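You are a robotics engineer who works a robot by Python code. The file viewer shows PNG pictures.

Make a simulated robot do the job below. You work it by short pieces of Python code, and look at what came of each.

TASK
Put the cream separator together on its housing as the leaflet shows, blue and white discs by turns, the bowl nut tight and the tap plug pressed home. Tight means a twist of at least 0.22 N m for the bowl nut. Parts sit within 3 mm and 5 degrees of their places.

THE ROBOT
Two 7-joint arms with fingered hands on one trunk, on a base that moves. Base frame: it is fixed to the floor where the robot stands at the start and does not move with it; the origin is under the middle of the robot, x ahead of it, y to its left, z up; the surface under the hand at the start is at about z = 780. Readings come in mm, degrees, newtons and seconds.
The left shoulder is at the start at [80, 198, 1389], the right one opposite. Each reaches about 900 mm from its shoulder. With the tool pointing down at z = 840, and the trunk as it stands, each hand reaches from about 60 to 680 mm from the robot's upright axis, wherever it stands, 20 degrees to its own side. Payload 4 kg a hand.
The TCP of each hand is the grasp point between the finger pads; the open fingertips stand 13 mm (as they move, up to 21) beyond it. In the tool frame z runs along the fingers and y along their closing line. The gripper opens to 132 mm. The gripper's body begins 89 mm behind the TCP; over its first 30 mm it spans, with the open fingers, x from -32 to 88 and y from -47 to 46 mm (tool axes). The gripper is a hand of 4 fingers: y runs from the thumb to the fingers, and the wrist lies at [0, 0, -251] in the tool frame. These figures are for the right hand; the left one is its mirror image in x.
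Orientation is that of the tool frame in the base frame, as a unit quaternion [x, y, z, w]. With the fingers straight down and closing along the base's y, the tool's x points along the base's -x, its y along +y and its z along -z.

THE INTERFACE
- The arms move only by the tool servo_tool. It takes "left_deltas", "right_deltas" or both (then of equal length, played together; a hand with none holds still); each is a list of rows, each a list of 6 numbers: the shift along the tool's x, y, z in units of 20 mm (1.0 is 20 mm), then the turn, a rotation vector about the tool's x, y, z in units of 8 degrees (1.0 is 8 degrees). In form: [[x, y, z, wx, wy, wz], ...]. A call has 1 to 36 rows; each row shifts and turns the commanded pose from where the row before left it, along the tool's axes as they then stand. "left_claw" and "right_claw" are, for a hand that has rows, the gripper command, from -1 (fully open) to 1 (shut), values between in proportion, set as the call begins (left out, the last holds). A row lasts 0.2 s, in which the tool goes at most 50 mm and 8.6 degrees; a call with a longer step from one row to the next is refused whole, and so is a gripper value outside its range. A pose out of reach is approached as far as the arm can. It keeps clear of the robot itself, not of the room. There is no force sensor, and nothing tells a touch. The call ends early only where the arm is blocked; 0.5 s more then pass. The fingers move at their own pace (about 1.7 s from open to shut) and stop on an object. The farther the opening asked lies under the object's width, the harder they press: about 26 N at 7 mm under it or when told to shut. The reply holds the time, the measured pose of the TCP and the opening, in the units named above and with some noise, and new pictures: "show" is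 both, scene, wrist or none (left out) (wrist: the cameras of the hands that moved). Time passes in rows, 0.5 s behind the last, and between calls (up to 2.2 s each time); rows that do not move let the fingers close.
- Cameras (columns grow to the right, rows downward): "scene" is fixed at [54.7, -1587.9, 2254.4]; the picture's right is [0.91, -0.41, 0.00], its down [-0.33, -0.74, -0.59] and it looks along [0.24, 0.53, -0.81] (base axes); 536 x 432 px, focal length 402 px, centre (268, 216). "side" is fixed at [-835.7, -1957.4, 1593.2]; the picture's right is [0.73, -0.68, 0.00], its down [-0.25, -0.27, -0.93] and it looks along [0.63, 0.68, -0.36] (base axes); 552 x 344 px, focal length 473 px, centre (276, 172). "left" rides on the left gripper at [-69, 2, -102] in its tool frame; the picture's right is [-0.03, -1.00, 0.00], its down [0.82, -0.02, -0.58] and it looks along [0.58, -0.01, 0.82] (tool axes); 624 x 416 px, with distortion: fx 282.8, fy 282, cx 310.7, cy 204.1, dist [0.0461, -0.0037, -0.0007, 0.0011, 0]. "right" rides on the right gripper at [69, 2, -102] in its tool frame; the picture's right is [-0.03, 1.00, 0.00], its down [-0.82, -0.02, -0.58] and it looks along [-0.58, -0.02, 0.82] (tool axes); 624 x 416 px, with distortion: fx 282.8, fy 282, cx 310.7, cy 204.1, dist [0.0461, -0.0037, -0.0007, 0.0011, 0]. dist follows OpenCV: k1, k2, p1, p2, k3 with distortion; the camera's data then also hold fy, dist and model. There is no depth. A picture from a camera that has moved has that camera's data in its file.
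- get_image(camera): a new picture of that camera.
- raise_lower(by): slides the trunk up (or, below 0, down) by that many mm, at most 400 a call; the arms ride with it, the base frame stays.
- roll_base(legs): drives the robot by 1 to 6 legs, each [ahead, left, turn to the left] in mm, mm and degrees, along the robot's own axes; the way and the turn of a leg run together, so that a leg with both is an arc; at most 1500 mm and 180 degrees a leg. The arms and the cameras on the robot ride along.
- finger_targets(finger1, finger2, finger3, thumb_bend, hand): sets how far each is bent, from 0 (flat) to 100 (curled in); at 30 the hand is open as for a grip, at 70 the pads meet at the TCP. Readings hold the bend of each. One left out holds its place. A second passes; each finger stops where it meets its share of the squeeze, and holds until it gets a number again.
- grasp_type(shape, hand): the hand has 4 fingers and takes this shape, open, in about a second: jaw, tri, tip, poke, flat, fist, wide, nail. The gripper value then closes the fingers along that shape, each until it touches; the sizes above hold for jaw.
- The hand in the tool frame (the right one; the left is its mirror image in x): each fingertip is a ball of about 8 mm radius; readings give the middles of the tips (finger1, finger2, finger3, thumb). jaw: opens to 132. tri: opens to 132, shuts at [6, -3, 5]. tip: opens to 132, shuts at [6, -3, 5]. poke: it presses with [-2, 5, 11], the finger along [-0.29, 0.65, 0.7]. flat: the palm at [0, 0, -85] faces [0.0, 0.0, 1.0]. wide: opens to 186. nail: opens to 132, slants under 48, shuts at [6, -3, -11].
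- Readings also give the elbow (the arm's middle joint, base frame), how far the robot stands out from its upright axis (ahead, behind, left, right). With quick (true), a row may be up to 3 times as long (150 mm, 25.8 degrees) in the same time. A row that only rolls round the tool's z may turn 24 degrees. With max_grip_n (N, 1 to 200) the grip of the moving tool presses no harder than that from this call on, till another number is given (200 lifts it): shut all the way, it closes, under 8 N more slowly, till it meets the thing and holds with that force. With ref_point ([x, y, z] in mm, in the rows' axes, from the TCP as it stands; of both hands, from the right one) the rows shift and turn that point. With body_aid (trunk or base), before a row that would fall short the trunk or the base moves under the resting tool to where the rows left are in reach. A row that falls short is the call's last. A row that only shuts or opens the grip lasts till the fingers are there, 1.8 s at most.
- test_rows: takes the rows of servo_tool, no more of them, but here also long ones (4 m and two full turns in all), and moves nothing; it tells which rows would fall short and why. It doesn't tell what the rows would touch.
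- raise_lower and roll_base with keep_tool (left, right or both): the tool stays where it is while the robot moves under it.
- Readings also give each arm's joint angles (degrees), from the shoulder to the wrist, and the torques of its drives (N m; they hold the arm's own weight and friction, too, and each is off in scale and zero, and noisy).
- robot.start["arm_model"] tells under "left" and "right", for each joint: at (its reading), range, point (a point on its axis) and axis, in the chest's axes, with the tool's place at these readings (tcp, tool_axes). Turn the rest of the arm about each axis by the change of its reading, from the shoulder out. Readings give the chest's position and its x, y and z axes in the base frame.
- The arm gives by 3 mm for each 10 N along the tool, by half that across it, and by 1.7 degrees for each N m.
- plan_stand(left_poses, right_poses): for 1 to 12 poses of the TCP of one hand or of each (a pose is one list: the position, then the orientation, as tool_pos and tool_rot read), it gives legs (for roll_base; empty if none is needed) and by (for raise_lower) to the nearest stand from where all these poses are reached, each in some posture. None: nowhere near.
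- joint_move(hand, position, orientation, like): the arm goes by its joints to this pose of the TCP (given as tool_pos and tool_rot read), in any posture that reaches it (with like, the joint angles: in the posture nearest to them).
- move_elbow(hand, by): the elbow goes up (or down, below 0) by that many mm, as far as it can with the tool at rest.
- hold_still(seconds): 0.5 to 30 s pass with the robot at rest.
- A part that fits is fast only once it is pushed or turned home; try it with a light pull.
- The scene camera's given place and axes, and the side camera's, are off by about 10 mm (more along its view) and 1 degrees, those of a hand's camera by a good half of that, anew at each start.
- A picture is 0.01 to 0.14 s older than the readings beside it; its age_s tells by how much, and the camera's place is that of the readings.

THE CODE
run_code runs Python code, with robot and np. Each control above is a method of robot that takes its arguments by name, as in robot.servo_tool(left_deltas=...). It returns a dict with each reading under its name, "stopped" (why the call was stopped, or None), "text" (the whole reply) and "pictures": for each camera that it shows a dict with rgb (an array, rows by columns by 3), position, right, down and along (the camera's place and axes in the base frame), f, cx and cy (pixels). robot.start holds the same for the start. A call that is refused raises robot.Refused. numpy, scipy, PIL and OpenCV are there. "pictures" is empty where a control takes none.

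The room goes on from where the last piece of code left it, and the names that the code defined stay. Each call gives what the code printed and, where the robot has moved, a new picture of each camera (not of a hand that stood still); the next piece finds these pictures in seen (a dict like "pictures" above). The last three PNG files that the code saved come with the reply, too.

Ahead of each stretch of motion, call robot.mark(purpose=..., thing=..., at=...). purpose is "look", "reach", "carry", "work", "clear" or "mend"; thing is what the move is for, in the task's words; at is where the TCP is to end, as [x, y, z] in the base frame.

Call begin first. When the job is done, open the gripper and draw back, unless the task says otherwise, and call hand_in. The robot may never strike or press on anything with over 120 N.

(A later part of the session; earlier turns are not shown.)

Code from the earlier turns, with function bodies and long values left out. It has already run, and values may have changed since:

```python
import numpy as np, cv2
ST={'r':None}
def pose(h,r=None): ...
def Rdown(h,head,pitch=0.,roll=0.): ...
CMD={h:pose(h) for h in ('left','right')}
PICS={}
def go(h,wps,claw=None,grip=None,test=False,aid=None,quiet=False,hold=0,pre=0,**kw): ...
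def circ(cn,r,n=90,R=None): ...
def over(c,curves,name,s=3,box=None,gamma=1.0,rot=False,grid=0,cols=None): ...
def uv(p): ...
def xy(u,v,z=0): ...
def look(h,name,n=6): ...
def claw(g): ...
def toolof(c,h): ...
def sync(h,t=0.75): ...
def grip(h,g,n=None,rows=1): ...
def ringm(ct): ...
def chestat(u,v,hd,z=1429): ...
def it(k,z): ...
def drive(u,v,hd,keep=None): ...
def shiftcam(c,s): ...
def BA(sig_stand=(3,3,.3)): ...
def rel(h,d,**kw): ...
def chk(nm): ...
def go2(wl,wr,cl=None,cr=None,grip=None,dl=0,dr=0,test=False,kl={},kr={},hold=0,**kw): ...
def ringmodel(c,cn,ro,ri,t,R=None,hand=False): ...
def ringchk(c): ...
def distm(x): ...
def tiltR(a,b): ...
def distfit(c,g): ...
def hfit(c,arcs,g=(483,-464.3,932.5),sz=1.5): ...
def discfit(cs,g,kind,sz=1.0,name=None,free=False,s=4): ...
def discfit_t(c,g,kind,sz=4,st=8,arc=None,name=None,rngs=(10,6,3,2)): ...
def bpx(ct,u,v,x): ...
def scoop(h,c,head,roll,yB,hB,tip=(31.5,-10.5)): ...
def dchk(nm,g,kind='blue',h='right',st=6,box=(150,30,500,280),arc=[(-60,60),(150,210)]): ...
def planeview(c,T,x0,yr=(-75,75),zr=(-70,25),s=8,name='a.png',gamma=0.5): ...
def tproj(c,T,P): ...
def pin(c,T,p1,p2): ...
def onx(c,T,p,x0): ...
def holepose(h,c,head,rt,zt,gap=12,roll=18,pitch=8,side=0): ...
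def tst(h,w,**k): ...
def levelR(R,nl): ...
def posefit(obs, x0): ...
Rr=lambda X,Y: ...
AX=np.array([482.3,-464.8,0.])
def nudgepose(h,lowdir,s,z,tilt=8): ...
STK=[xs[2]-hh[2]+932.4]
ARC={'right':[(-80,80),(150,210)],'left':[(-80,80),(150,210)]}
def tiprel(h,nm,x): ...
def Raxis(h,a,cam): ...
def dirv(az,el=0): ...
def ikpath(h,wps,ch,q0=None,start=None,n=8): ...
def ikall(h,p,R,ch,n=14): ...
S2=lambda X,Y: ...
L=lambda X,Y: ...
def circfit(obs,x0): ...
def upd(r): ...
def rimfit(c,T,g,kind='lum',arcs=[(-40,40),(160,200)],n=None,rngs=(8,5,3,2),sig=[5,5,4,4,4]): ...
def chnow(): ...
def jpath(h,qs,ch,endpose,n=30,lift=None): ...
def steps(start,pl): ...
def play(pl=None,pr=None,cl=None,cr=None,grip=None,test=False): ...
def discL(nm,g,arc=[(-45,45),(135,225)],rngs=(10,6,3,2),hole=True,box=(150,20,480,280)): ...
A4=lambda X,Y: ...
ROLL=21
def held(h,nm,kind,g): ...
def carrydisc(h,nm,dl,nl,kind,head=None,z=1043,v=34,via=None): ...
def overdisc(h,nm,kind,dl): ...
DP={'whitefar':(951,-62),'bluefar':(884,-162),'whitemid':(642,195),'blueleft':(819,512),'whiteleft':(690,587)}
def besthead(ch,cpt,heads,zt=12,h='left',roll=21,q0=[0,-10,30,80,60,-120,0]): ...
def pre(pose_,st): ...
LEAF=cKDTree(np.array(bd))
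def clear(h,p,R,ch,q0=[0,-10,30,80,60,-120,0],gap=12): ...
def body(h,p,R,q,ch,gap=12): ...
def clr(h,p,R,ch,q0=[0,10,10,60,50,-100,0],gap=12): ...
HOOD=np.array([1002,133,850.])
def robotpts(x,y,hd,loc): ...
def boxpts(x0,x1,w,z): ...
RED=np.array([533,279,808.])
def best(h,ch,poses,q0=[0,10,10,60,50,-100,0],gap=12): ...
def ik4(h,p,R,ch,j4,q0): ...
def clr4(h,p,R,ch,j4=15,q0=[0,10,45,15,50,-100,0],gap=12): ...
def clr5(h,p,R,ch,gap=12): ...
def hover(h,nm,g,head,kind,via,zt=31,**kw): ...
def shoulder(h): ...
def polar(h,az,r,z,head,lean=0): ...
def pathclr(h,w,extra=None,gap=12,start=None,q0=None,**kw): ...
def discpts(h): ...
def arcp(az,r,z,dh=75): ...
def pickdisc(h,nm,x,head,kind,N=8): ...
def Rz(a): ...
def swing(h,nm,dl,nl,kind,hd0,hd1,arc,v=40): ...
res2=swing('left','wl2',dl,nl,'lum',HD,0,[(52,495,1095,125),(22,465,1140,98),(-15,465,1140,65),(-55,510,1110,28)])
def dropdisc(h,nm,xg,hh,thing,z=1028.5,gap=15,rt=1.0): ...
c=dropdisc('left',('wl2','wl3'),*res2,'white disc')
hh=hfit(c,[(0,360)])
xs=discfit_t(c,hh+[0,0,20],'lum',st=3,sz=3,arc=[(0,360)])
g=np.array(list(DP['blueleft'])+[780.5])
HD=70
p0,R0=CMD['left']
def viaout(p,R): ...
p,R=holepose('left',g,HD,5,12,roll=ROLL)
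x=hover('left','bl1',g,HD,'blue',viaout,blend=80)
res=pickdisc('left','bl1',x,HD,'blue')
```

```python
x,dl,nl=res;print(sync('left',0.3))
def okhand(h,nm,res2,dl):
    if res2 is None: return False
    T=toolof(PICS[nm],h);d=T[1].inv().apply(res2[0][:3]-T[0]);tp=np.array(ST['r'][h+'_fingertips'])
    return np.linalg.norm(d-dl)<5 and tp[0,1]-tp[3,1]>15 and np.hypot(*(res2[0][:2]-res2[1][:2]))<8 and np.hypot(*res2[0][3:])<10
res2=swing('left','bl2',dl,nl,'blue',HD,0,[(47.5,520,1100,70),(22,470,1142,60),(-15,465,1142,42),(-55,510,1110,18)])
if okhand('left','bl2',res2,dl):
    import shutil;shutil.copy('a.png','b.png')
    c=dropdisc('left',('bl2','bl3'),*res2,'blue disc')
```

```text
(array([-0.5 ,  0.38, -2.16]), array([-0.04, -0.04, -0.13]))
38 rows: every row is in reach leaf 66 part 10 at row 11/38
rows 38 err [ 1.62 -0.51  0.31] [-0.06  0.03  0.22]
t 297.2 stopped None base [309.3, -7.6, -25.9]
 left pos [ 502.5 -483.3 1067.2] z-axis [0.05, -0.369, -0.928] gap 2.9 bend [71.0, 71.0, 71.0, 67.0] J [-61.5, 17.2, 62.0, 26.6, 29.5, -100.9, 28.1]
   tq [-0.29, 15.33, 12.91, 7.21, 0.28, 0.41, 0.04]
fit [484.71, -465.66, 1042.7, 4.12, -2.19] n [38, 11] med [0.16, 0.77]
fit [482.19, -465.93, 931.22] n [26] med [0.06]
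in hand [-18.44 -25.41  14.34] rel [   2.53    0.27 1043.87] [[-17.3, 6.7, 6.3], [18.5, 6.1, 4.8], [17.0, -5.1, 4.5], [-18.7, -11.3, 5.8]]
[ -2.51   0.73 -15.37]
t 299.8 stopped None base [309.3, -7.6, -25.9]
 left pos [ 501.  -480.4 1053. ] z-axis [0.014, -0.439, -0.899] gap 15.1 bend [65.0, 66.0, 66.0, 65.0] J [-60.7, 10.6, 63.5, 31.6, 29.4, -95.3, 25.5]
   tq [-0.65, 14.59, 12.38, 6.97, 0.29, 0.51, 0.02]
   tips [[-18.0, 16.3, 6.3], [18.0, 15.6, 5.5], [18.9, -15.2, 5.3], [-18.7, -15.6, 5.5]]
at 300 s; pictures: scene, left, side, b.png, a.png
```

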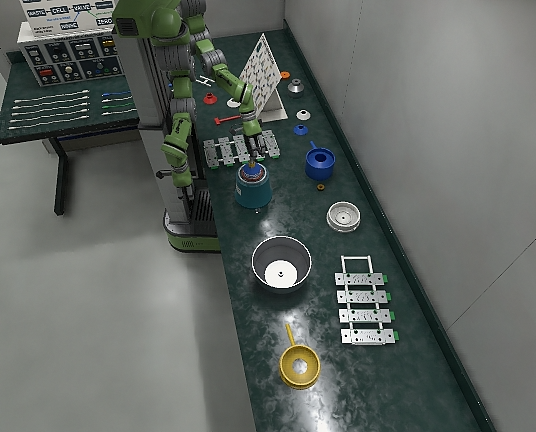

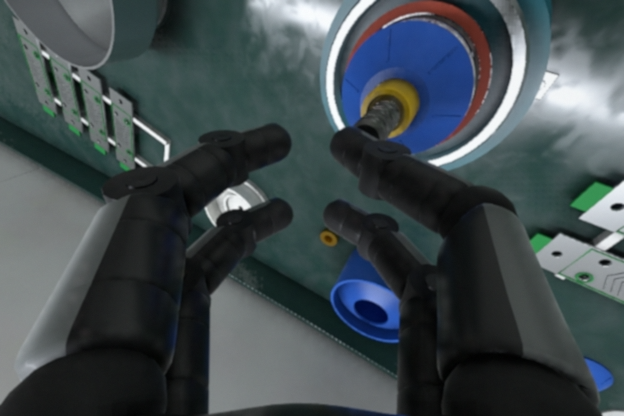

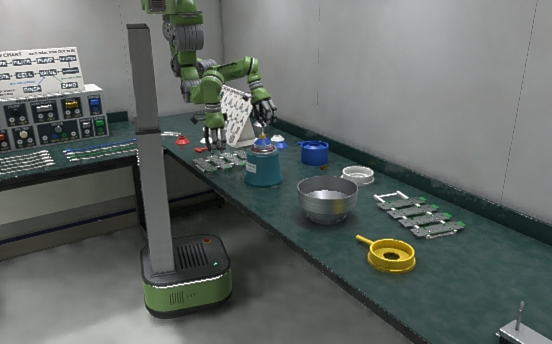

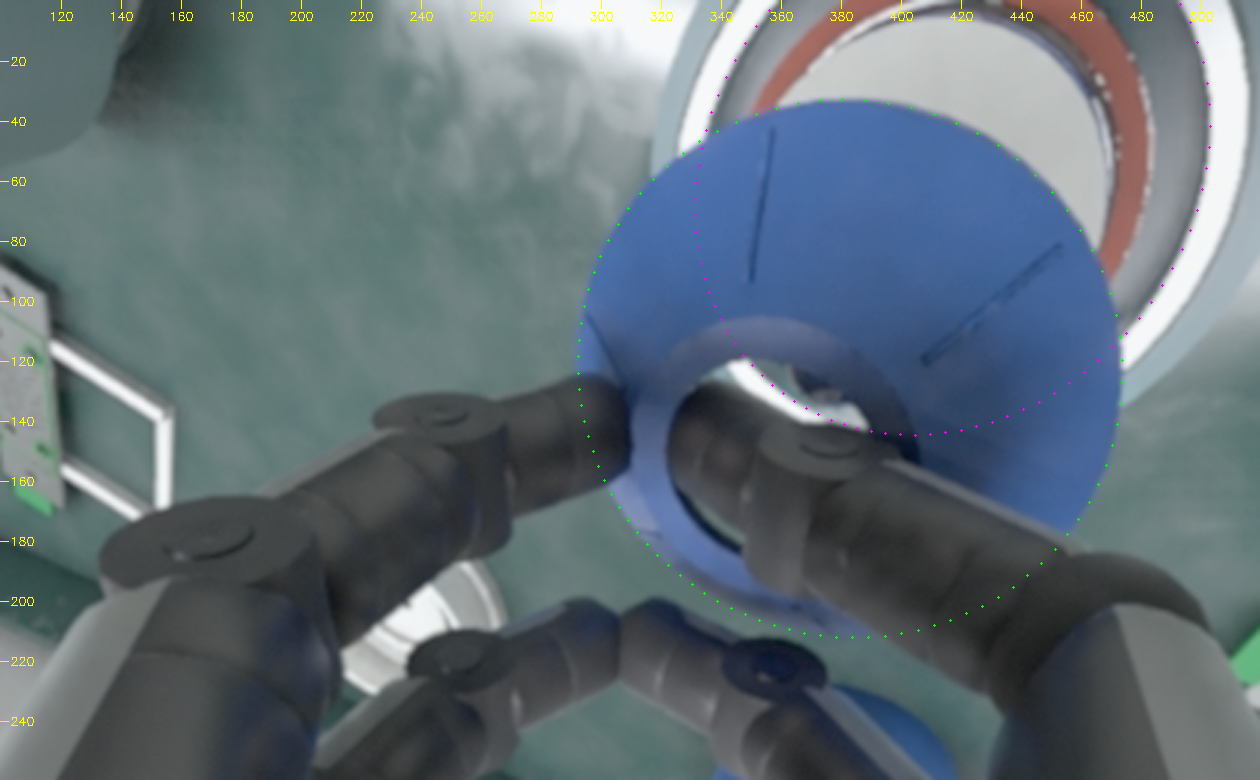

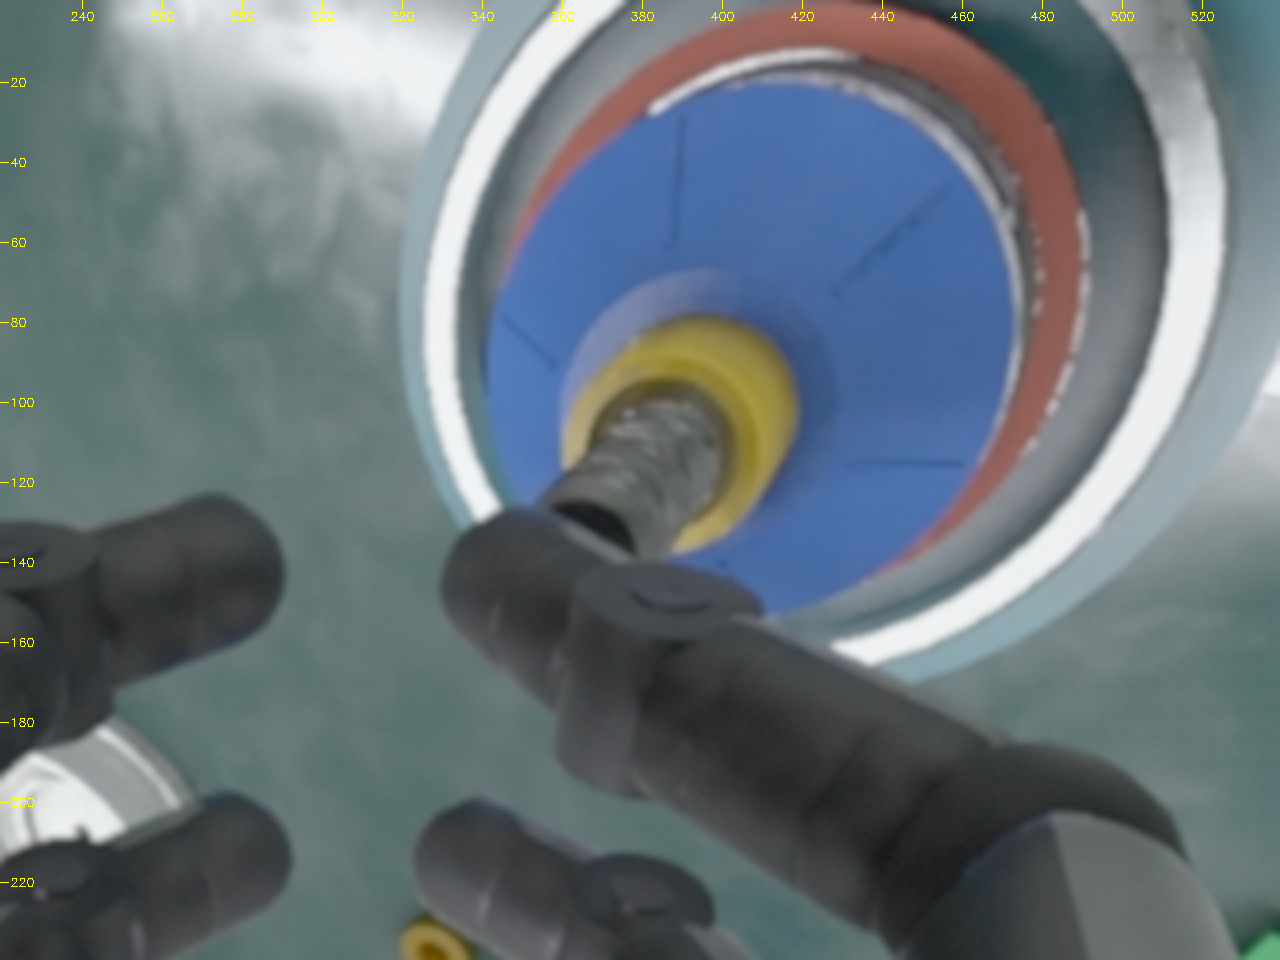

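```python
hh=hfit(c,[(0,360)]);xs=discfit_t(c,hh+[0,0,25],'blue',st=3,sz=3,arc=[(0,360)]);STK.append(xs[2]-hh[2]+932.4);print(np.round(STK,1),xs[:2]-hh[:2])
for st in [(380,-100,-6),(380,-125,-6),(380,-150,-6),(362,-100,-14),(362,-130,-14)]:
    chh=chestat(*st,z=1428);print(st)
    print('    wf',[(hd,'%.0f(%d) j4 %d'%((lambda b:(b[0],b[1],b[2][3]))(clr('left',*holepose('left',list(DP['whitefar'])+[780],hd,5,12,roll=21),chh)))) for hd in (120,135,150,165,180)])
    print('    bf',[(hd,'%.0f(%d) j4 %d'%((lambda b:(b[0],b[1],b[2][3]))(clr('left',*holepose('left',list(DP['bluefar'])+[780],hd,5,12,roll=21),chh)))) for hd in (30,60,90)])
    print('    hood',best('left',chh,[(hd,(HOOD,Rdown('left',hd))) for hd in (80,)],gap=50),' red',best('left',chh,[(hd,(RED,Rdown('left',hd))) for hd in (60,)],gap=50),'wm',best('left',chh,[(hd,holepose('left',list(DP['whitemid'])+[780],hd,5,12,roll=21)) for hd in (0,30,60)]))
```

```text
fit [481.36, -465.99, 932.2] n [43] med [0.07]
fit [481.68, -466.64, 957.28, -0.54, -1.05] n [58, 35] med [0.11, 0.15]
[939.7 945.1 948.3 954.3 957.5] [ 0.32 -0.65]
(380, -100, -6)
    wf [(120, '3(4) j4 63'), (135, '10(4) j4 59'), (150, '17(4) j4 53'), (165, '22(4) j4 47'), (180, '26(4) j4 39')]
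    bf [(30, '8(4) j4 73'), (60, '39(4) j4 76'), (90, '71(9) j4 73')]
    hood 45(4) 80 j1 31 j4 38  red 144(9) 60 j1 97 j4 92 wm 33(9) 0 j1 77 j4 83
(380, -125, -6)
    wf [(120, '7(4) j4 63'), (135, '15(4) j4 59'), (150, '23(4) j4 54'), (165, '27(4) j4 47'), (180, '31(4) j4 39')]
    bf [(30, '10(4) j4 73'), (60, '41(4) j4 77'), (90, '71(9) j4 75')]
    hood 54(4) 80 j1 34 j4 33  red 144(9) 60 j1 97 j4 88 wm 33(9) 0 j1 79 j4 81
(380, -150, -6)
    wf [(120, '10(4) j4 63'), (135, '20(4) j4 59'), (150, '29(4) j4 54'), (165, '33(4) j4 47'), (180, '38(4) j4 40')]
    bf [(30, '12(4) j4 70'), (60, '43(4) j4 77'), (90, '71(9) j4 76')]
    hood 70(4) 80 j1 36 j4 21  red 144(9) 60 j1 97 j4 84 wm 33(9) 0 j1 80 j4 76
(362, -100, -14)
    wf [(120, '6(4) j4 65'), (135, '13(4) j4 61'), (150, '20(4) j4 55'), (165, '24(4) j4 49'), (180, '27(4) j4 42')]
    bf [(30, '9(4) j4 75'), (60, '41(4) j4 77'), (90, '71(9) j4 77')]
    hood 46(4) 80 j1 41 j4 37  red -106(9) 60 j1 103 j4 90 wm 33(9) 0 j1 87 j4 83
(362, -130, -14)
    wf [(120, '10(4) j4 65'), (135, '19(4) j4 60'), (150, '28(4) j4 56'), (165, '31(4) j4 49'), (180, '35(4) j4 42')]
    bf [(30, '12(4) j4 74'), (60, '43(4) j4 77'), (90, '71(9) j4 77')]
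    hood 58(4) 80 j1 44 j4 30  red -106(9) 60 j1 103 j4 85 wm 33(9) 0 j1 89 j4 77
at 300 s; pictures: none, as the robot has not moved
```

```python
SC=(378,-125,-6)
print(sync('left',0.5))
p0,R0=CMD['left']
pl_=pre((np.array([850,-240,1090.]),Rdown('left',120,5,-21)),SC);print(pl_[0],uv(pl_[0]))
w=[(p0+[0,0,28],R0),pl_]
t=tst('left',w,blend=40);print(t,pathclr('left',w,blend=40))
if 'every row' in t:
    robot.mark(purpose='reach',thing='white disc',at=[935,-50,803])
    r=go('left',w,blend=40,claw=claw(12))
    r=drive(*SC)
    cl=look('left','C1L',3);over(cl,[circ(list(DP['whitefar'])+[780],38.4,60),circ(list(DP['bluefar'])+[780],38.4,60),circ([1002,133,857],19,40),np.array([xy(818,v,1041) for v in range(118,546,8)])],'a.png',2,None,0.7,grid=20)
```

```text
(array([ 1.22, -0.08,  1.01]), array([-0.26,  0.11,  0.22]))
[ 799.05 -130.01 1090.  ] [ 809.18   24.84 1090.  ]
17 rows: every row is in reach leaf 76 part 9 at row 17/17
rows 17 err [0.35 1.21 0.4 ] [ 0.33  0.15 -0.04]
t 303.7 stopped None base [309.3, -7.6, -25.9]
 left pos [ 799.4 -128.8 1090.4] z-axis [0.303, 0.21, -0.93] gap 10.7 bend [67.0, 66.0, 67.0, 66.0] J [-25.1, -20.9, 96.1, 36.7, 30.8, -139.6, 116.7]
   tq [-0.64, 8.15, 12.22, 6.83, -0.15, -0.15, 0.01]
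leg [103.85067296944273, -160.5614616055179, 8.899999999999999]
t 305.8 stopped None base [345.0, -192.7, -16.9]
 left pos [ 851.1 -239.7 1089.8] z-axis [0.272, 0.252, -0.929] gap 10.7 bend [67.0, 66.0, 67.0, 66.0] J [-25.1, -21.3, 96.2, 37.2, 30.6, -139.2, 116.3]
   tq [-0.04, 7.69, 12.18, 6.8, -0.06, -0.12, 0.02]
 right pos [ 296.8 -739.7 1020. ] z-axis [0.0, 0.006, -1.0] gap 13.4 bend [65.0, 66.0, 65.0, 66.0] J [84.6, -38.2, 85.4, 65.3, 60.3, -147.9, -125.4]
   tq [0.27, 5.32, 10.55, 7.32, 0.08, -0.2, -0.05]
wanted [ 347.2  -194.83] -17.0
at 306 s; pictures: scene, right, left, side, a.png
```

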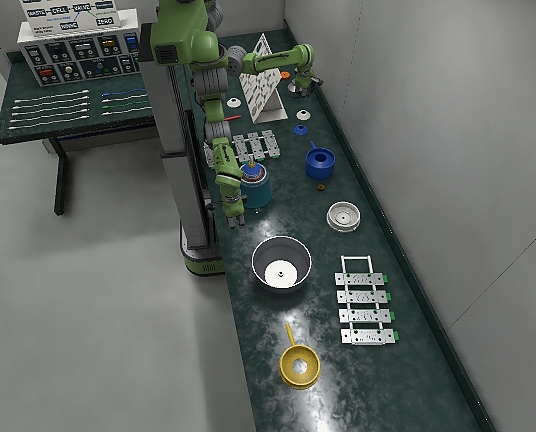

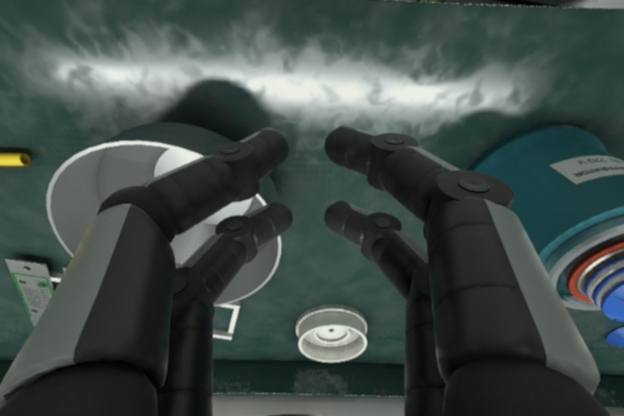

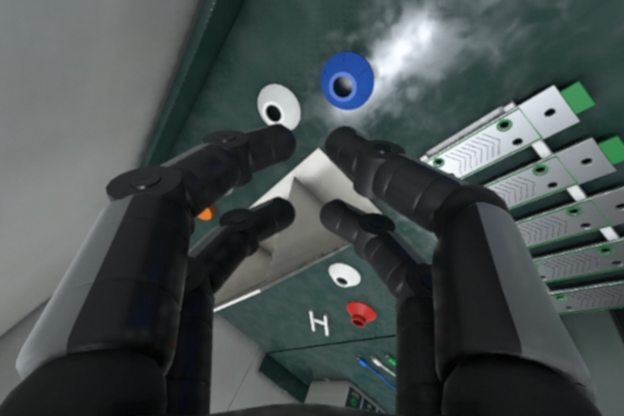

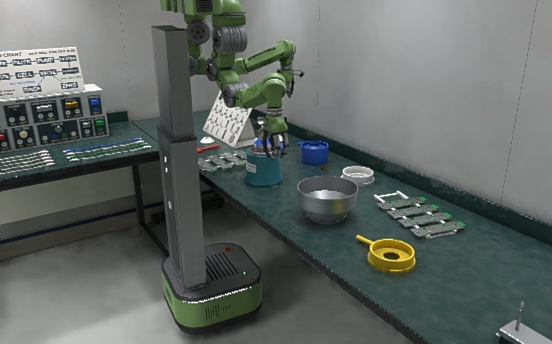

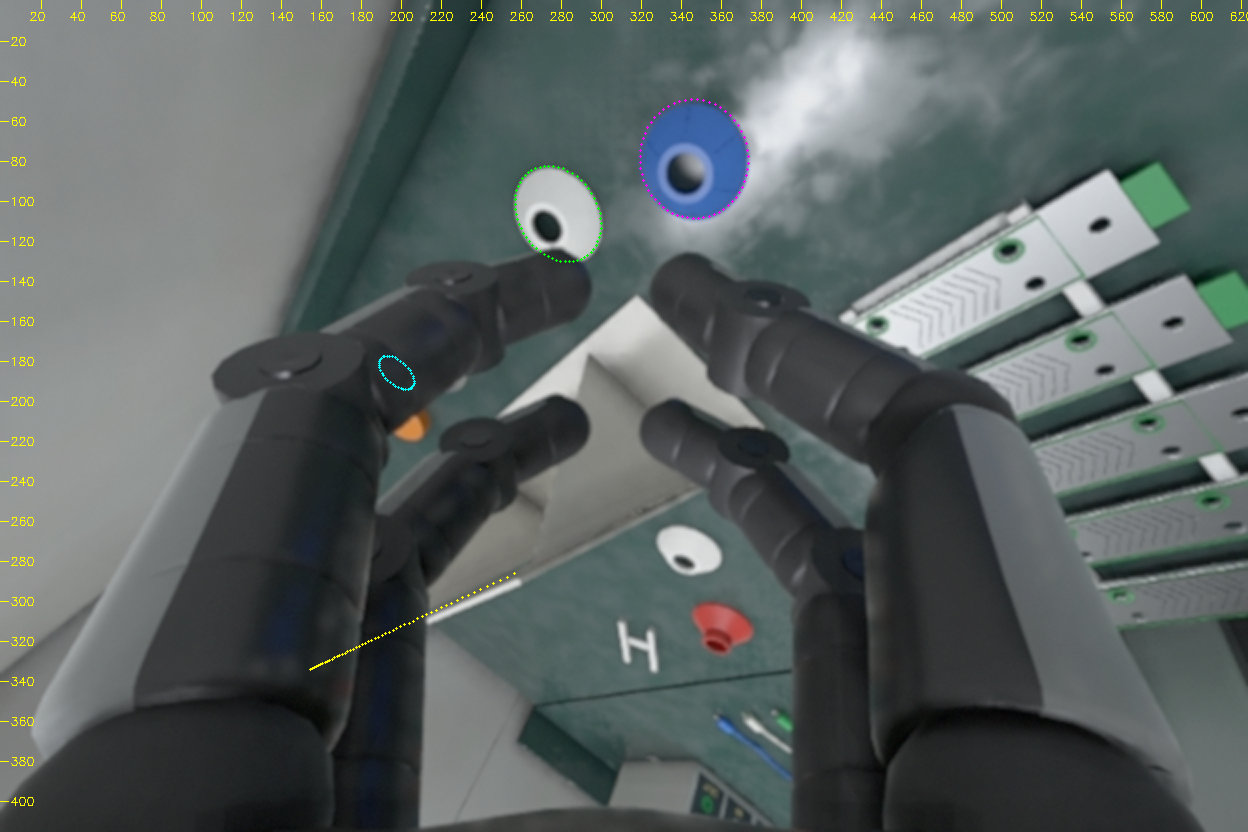

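```python
g=np.array(list(DP['whitefar'])+[780.5])
for HD in (165,175,185):
    p,R=holepose('left',g,HD,5,12,roll=ROLL)
    w=[(p+[-12,-50,130],R),(p+[0,0,45],R),(p,R)]
    print(HD,tst('left',w,blend=60),pathclr('left',w,blend=60),ikpath('left',w,chnow())[0].round())
```

```text
165 11 rows: every row is in reach leaf 34 part 4 at row 11/11 [  4.  13.  43.  13.   4. -89. 120.]
175 12 rows: every row is in reach leaf 41 part 4 at row 12/12 [  4.  18.  37.  13.   7. -92. 130.]
185 13 rows: every row is in reach leaf 40 part 4 at row 13/13 [  5.  24.  31.  12.   9. -94. 140.]
at 306 s; pictures: scene, side
```

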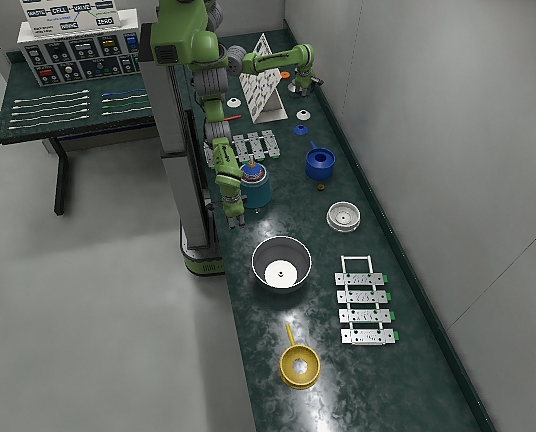

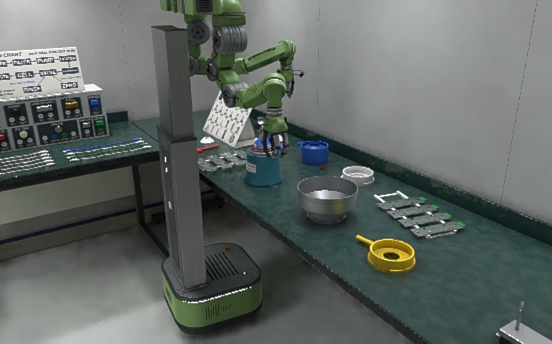

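```python
HD=175
x=hover('left','wf1',g,HD,'lum',lambda p,R:[(p+[-12,-50,115],R)],blend=60)
def nowclr(h='left',gap=12):
    r=ST['r'];S=body(h,*pose(h),np.array(r[h+'_joint angles']),chnow(),gap);d=LEAF.query(S[:,:3])[0]-S[:,3];return d.min(),S[d.argmin(),4]
print(nowclr())
if x is not None and nowclr()[0]>28 and np.abs(tiprel('left','wf1',x)[:2]).max()<7:
    res=pickdisc('left','wf1',x,HD,'lum');print(nowclr())
```

```text
13 rows: every row is in reach
rows 12 err [ 0.12  1.16 -0.62] [ 0.14 -0.13  0.06]
t 309.3 stopped None base [345.0, -192.6, -16.9]
 left pos [934.9 -49.6 822.1] z-axis [-0.048, 0.366, -0.929] gap 10.7 bend [67.0, 66.0, 67.0, 66.0] J [3.3, 14.0, 42.2, 16.3, 9.3, -97.5, 132.1]
   tq [-0.67, 12.54, 11.14, 5.67, 0.0, -0.23, 0.08]
fit [948.43, -60.42, 780.13, 0.09, 0.85] n [42, 27] med [0.23, 0.17]
tips radial [23.47 39.18 33.84  3.87] height [41.46 43.6  33.51 30.63] TCP [934.86 -50.52 822.35]
[-2.23 -3.17 30.63]
(np.float64(46.06328354525739), np.float64(4.0))
fit [949.93, -60.44, 780.07, -0.37, 0.69] n [44, 25] med [0.26, 0.22]
thumb r,side,z [ 6.55 -0.41 15.4 ]
(np.float64(34.026848140904804), np.float64(4.0))
at 311 s; pictures: scene, left, side, a.png
```

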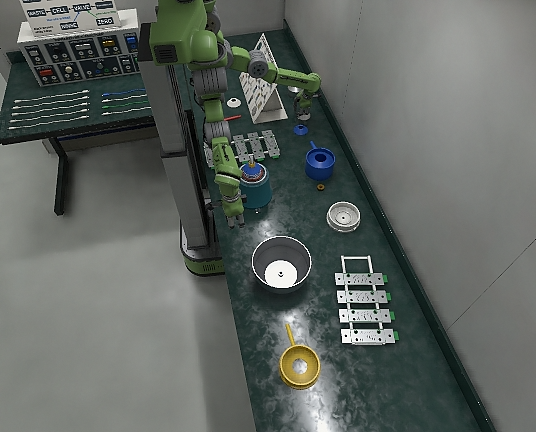

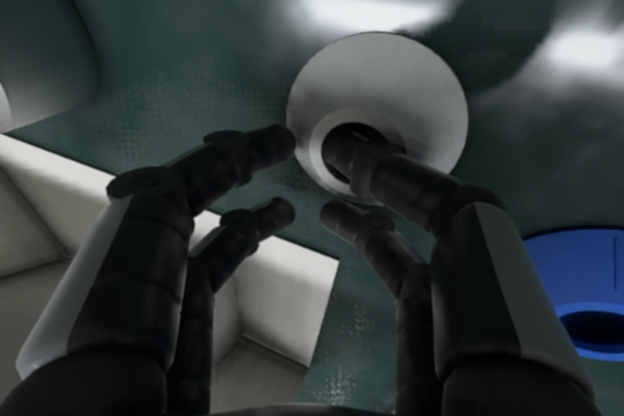

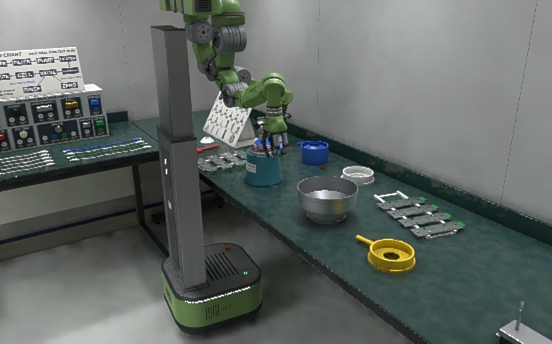

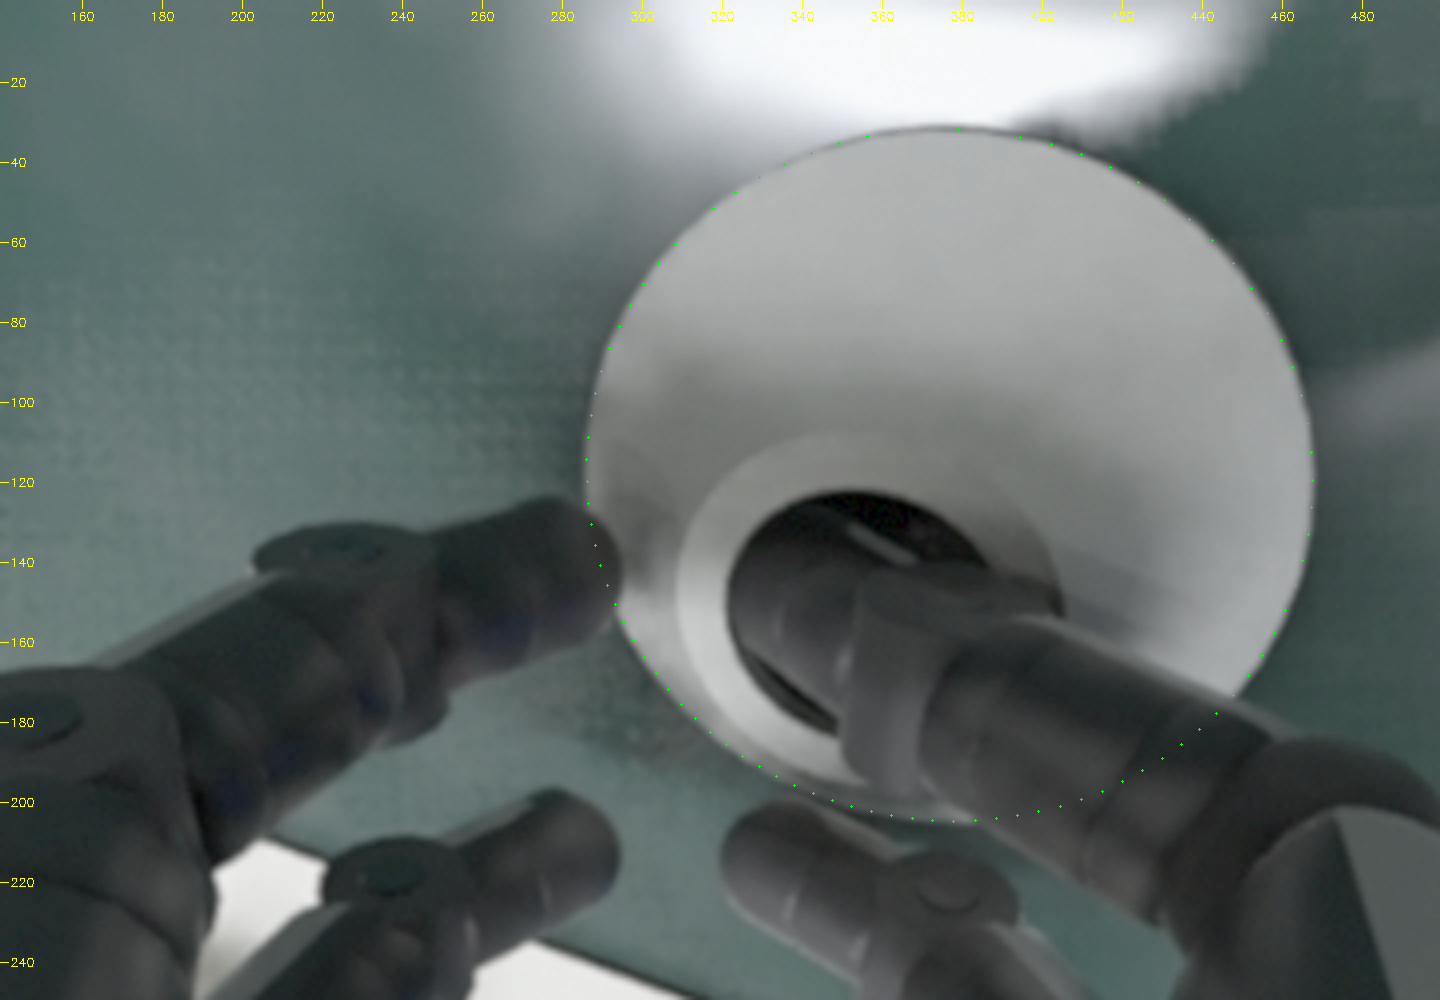

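```python
print(ST['r']['left_joint torques'],pose('left')[0]-CMD['left'][0],ST['r']['left_fingertips'])
def pick2(h,nm,x,q,kind,N=8):
    box=(130,0,490,250) if h=='right' else (140,0,500,250)
    r=rel(h,[0,0,-float(np.clip(q[2]-12.4,0.05,2.5))],claw=claw(0),grip=N,v=1.5,hold=3,quiet=True)
    c=look(h,nm+'3',2);x=discfit_t(c,x[:3],kind,st=5,sz=3,arc=ARC[h]);q=tiprel(h,nm+'3',x);print('closed',q)
    if q[2]>15.2:
        over(c,[circ(x[:3],38.4,90)],'a.png',4,box,0.6,grid=20);return None
    robot.mark(purpose='carry',thing=('blue' if kind=='blue' else 'white')+' disc',at=[490,-470,1052])
    p0,R0=CMD[h];r=go(h,[(p0+[0,0,24],R0,8)],quiet=True)
    return held(h,nm+'4',kind,x[:3]+[0,0,22])
def pickdisc(h,nm,x,head,kind,N=8):
    T=toolof(PICS[nm],h);off=T[0]-CMD[h][0];cd=x[:3].copy();box=(130,0,490,250) if h=='right' else (140,0,500,250)
    w=[holepose(h,cd,head,a,b,roll=ROLL) for a,b in((0.0,24),(3.3,16),(5.3,12))]
    w=[(p-off,R,v) for (p,R),v in zip(w,(6,5,4))]
    t=tst(h,w,blend=3)
    if 'every row' not in t: print(t);return
    r=go(h,w,blend=3,quiet=True)
    c=look(h,nm+'2',2);x=discfit_t(c,cd,kind,st=2,sz=3,arc=ARC[h]);q=tiprel(h,nm+'2',x);print('thumb r,side,z',q)
    if not(2<q[0]<10 and abs(q[1])<4 and 9<q[2]<16.2):
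        over(c,[circ(x[:3],38.4,90)],'a.png',4,box,0.6,grid=20);return None
    return pick2(h,nm,x,q,kind,N)
res=pick2('left','wf1',np.array([949.9,-60.4,780.1]),[6.5,0,15.4],'lum')
```

```text
[-0.39, 10.75, 9.29, 4.92, 0.26, 0.26, 0.01] [-0.55  0.97  1.49] [[-18.1, 13.8, 4.5], [17.1, 13.7, 5.4], [18.6, -13.4, 5.9], [-18.2, -12.4, 4.3]]
fit [949.37, -60.66, 779.82, -0.31, 0.8] n [44, 25] med [0.23, 0.19]
closed [ 9.24 -0.23 13.91]
fit [946.1, -60.03, 800.72, -0.16, 6.07] n [44, 24] med [0.14, 0.14]
in hand [-16.82 -24.63  15.15] [-0.02  0.37 -0.93] tips r [27.21 43.28 38.14  9.12] z [21.73 20.11 16.68 14.81] [[-17.4, 8.7, 5.1], [18.1, 6.3, 5.1], [18.4, -5.4, 4.1], [-17.9, -10.7, 4.8]]
at 314 s; pictures: scene, left, side, a.png
```

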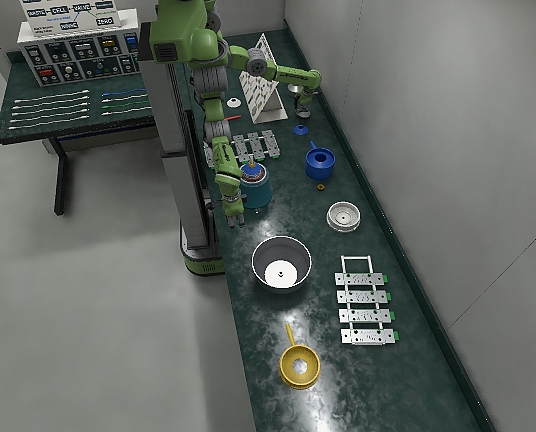

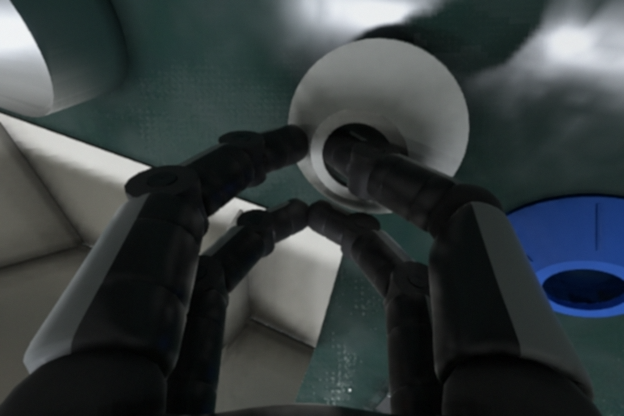

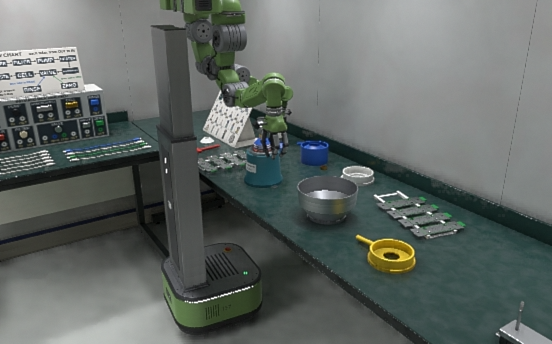

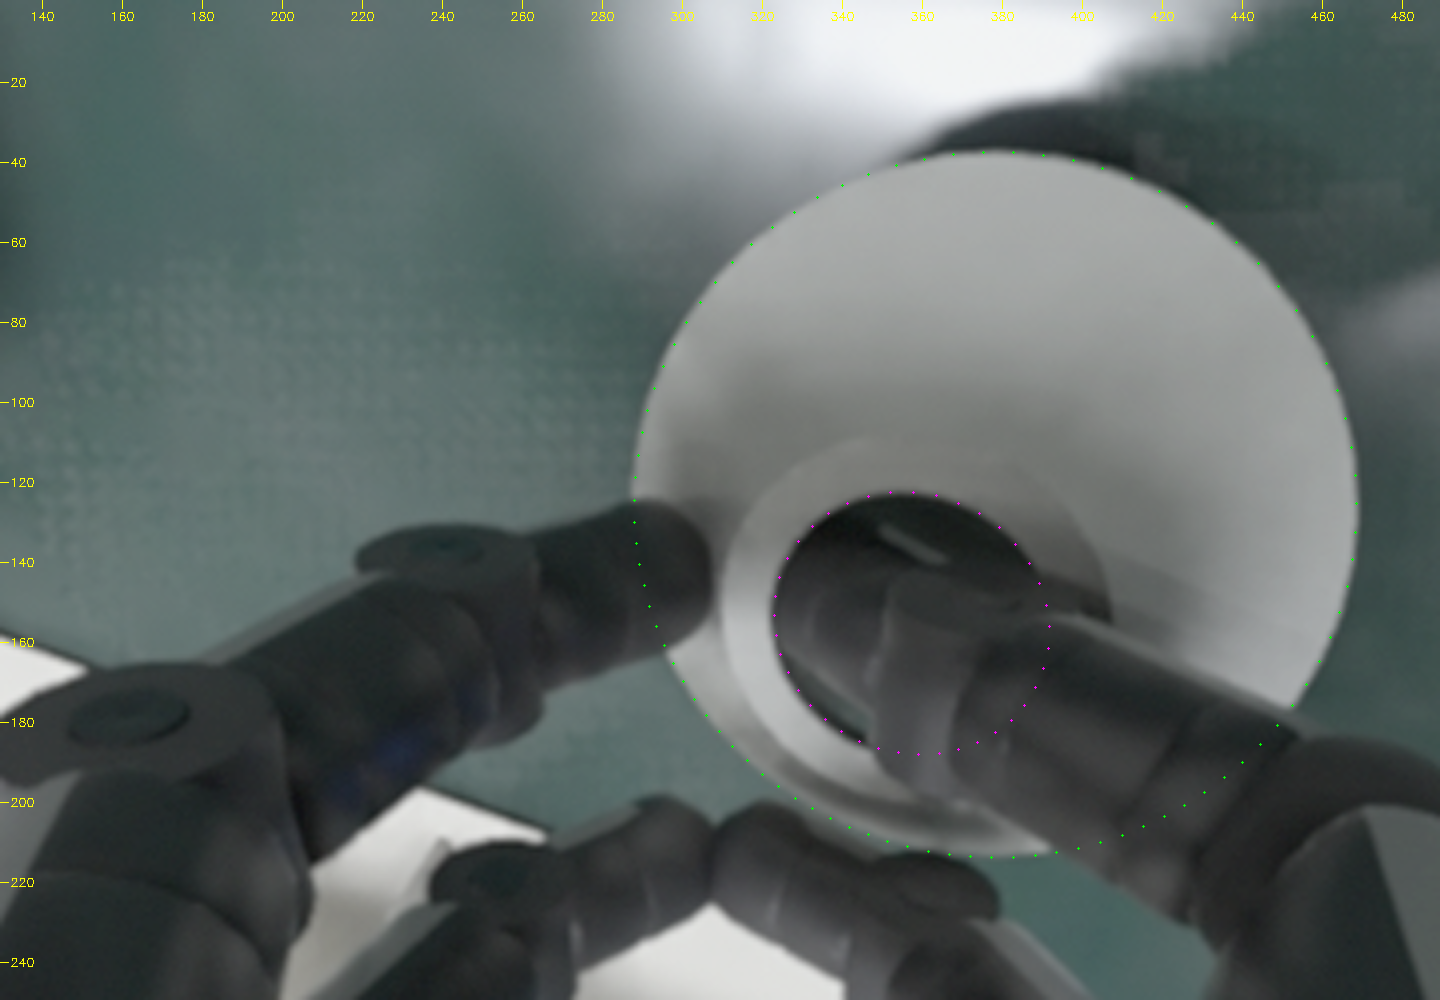

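```python
x,dl,nl=res;print(sync('left',0.3))
res2=swing('left','wf2',dl,nl,'lum',HD,45,[(-14,480,950,160),(-55,455,1080,92)])
if okhand('left','wf2',res2,dl):
    shutil.copy('a.png','b.png')
    c=dropdisc('left',('wf2','wf3'),*res2,'white disc')
```

```text
(array([-0.26,  1.03,  0.42]), array([ 0.07, -0.18, -0.06]))
21 rows: left hand would fall short: row 19, 20, 21 (row 19: the arm would meet the other arm; short by 16.0 mm and 3.0 degrees; no clear posture reaches the last pose fr leaf 51 part 4 at row 1/21
at 314 s; pictures: scene, side
```

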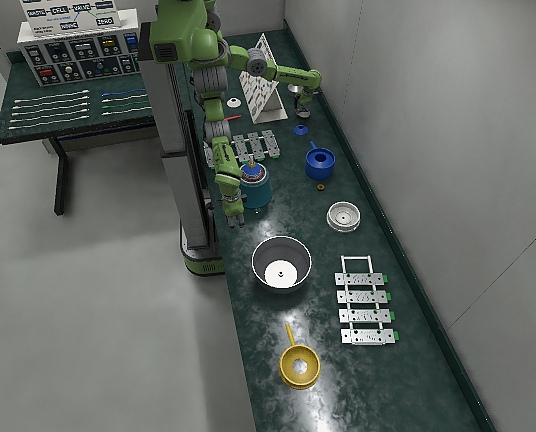

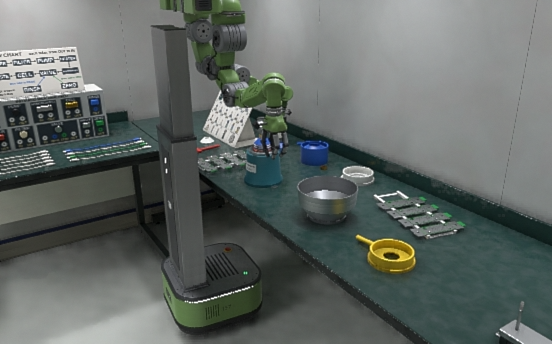

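```python
p0,R0=CMD['left'];RL=levelR(R0,nl)
def arcw(hd1): return [(polar('left',-14,480,950,0)[0],Rz(155-175)*RL),(polar('left',-55,455,1080,0)[0],Rz((hd1+155)*0.42-175)*RL)]
for hd1 in (20,0,-20,-40):
    R=Rz(hd1-175)*RL;p=AX+[0,0,1043]-R.apply(dl)
    print(hd1,tst('left',arcw(hd1)+[(p,R),(p-[0,0,17],R)],blend=90))
for hd1 in (0,60,90,150):
    print('vertical',hd1,tst('left',arcw(hd1)+[(AX+[0,0,1110],Rdown('left',hd1)),(AX+[0,0,1000],Rdown('left',hd1))],blend=30))
```

```text
20 23 rows: every row is in reach
0 25 rows: every row is in reach
-20 27 rows: every row is in reach
-40 30 rows: every row is in reach
vertical 0 28 rows: left hand would fall short: row 25 (row 25: the arm would meet the other arm; short by 21.0 mm and 3.0 degrees; another posture of the arm reaches the last pose;
vertical 60 22 rows: left hand would fall short: row 19 (row 19: the arm would meet the other arm; short by 25.0 mm and 3.0 degrees; another posture of the arm reaches the last pose;
vertical 90 22 rows: left hand would fall short: row 19 (row 19: the arm would meet the other arm; short by 28.0 mm and 2.0 degrees; another posture of the arm reaches the last pose;
vertical 150 22 rows: left hand would fall short: row 15, 16, 17, 18 (row 15: joint 3, 7 at its end (1 is at the shoulder); short by 22.0 mm and 2.0 degrees; another posture of the ar
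at 314 s; pictures: scene, side
```

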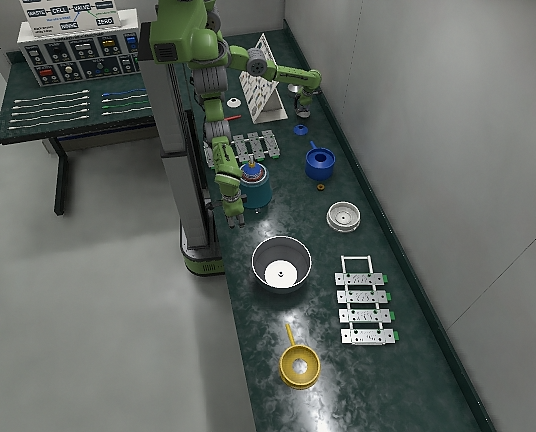

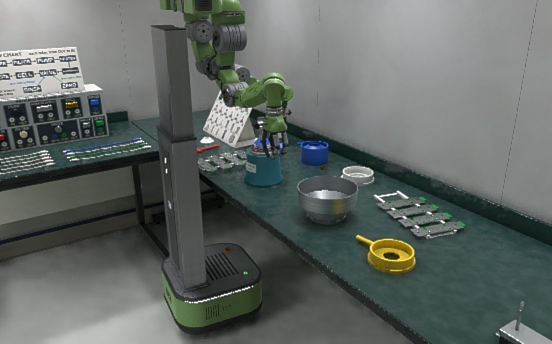

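```python
res2=swing('left','wf2',dl,nl,'lum',HD,0,[(-14,480,950,155),(-55,455,1080,65)])
if okhand('left','wf2',res2,dl):
    shutil.copy('a.png','b.png')
    c=dropdisc('left',('wf2','wf3'),*res2,'white disc')
```

```text
25 rows: every row is in reach leaf 51 part 4 at row 1/25
rows 25 err [-0.8   1.53  1.63] [0.04 0.35 0.04]
t 320.3 stopped None base [345.0, -192.6, -16.9]
 left pos [ 498.8 -480.5 1067.5] z-axis [-0.024, -0.371, -0.928] gap 4.3 bend [70.0, 71.0, 71.0, 68.0] J [-68.8, -33.6, 90.3, 58.0, 40.4, -113.7, 34.3]
   tq [-0.54, 5.98, 11.83, 6.9, 0.4, 0.42, -0.01]
fit [482.55, -463.96, 1046.7, 1.03, -1.99] n [35, 21] med [0.18, 0.17]
fit [482.21, -465.82, 932.81] n [31] med [0.08]
in hand [-16.3  -24.51  14.47] rel [   0.34    1.86 1046.29] [[-17.4, 8.7, 5.1], [17.9, 4.4, 3.3], [18.4, -5.4, 4.1], [-17.9, -9.8, 3.8]]
[ -0.35  -0.86 -17.79]
t 323.2 stopped None base [345.0, -192.6, -16.9]
 left pos [ 500.2 -481.4 1048.9] z-axis [-0.047, -0.39, -0.92] gap 15.9 bend [66.0, 66.0, 66.0, 65.0] J [-67.6, -34.9, 87.6, 59.9, 40.0, -109.1, 31.3]
   tq [-0.44, 6.06, 11.6, 6.72, 0.36, 0.45, 0.04]
   tips [[-17.4, 14.8, 4.3], [18.6, 14.4, 5.1], [17.8, -14.9, 5.1], [-17.3, -15.4, 5.2]]
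at 323 s; pictures: scene, left, side, b.png, a.png
```

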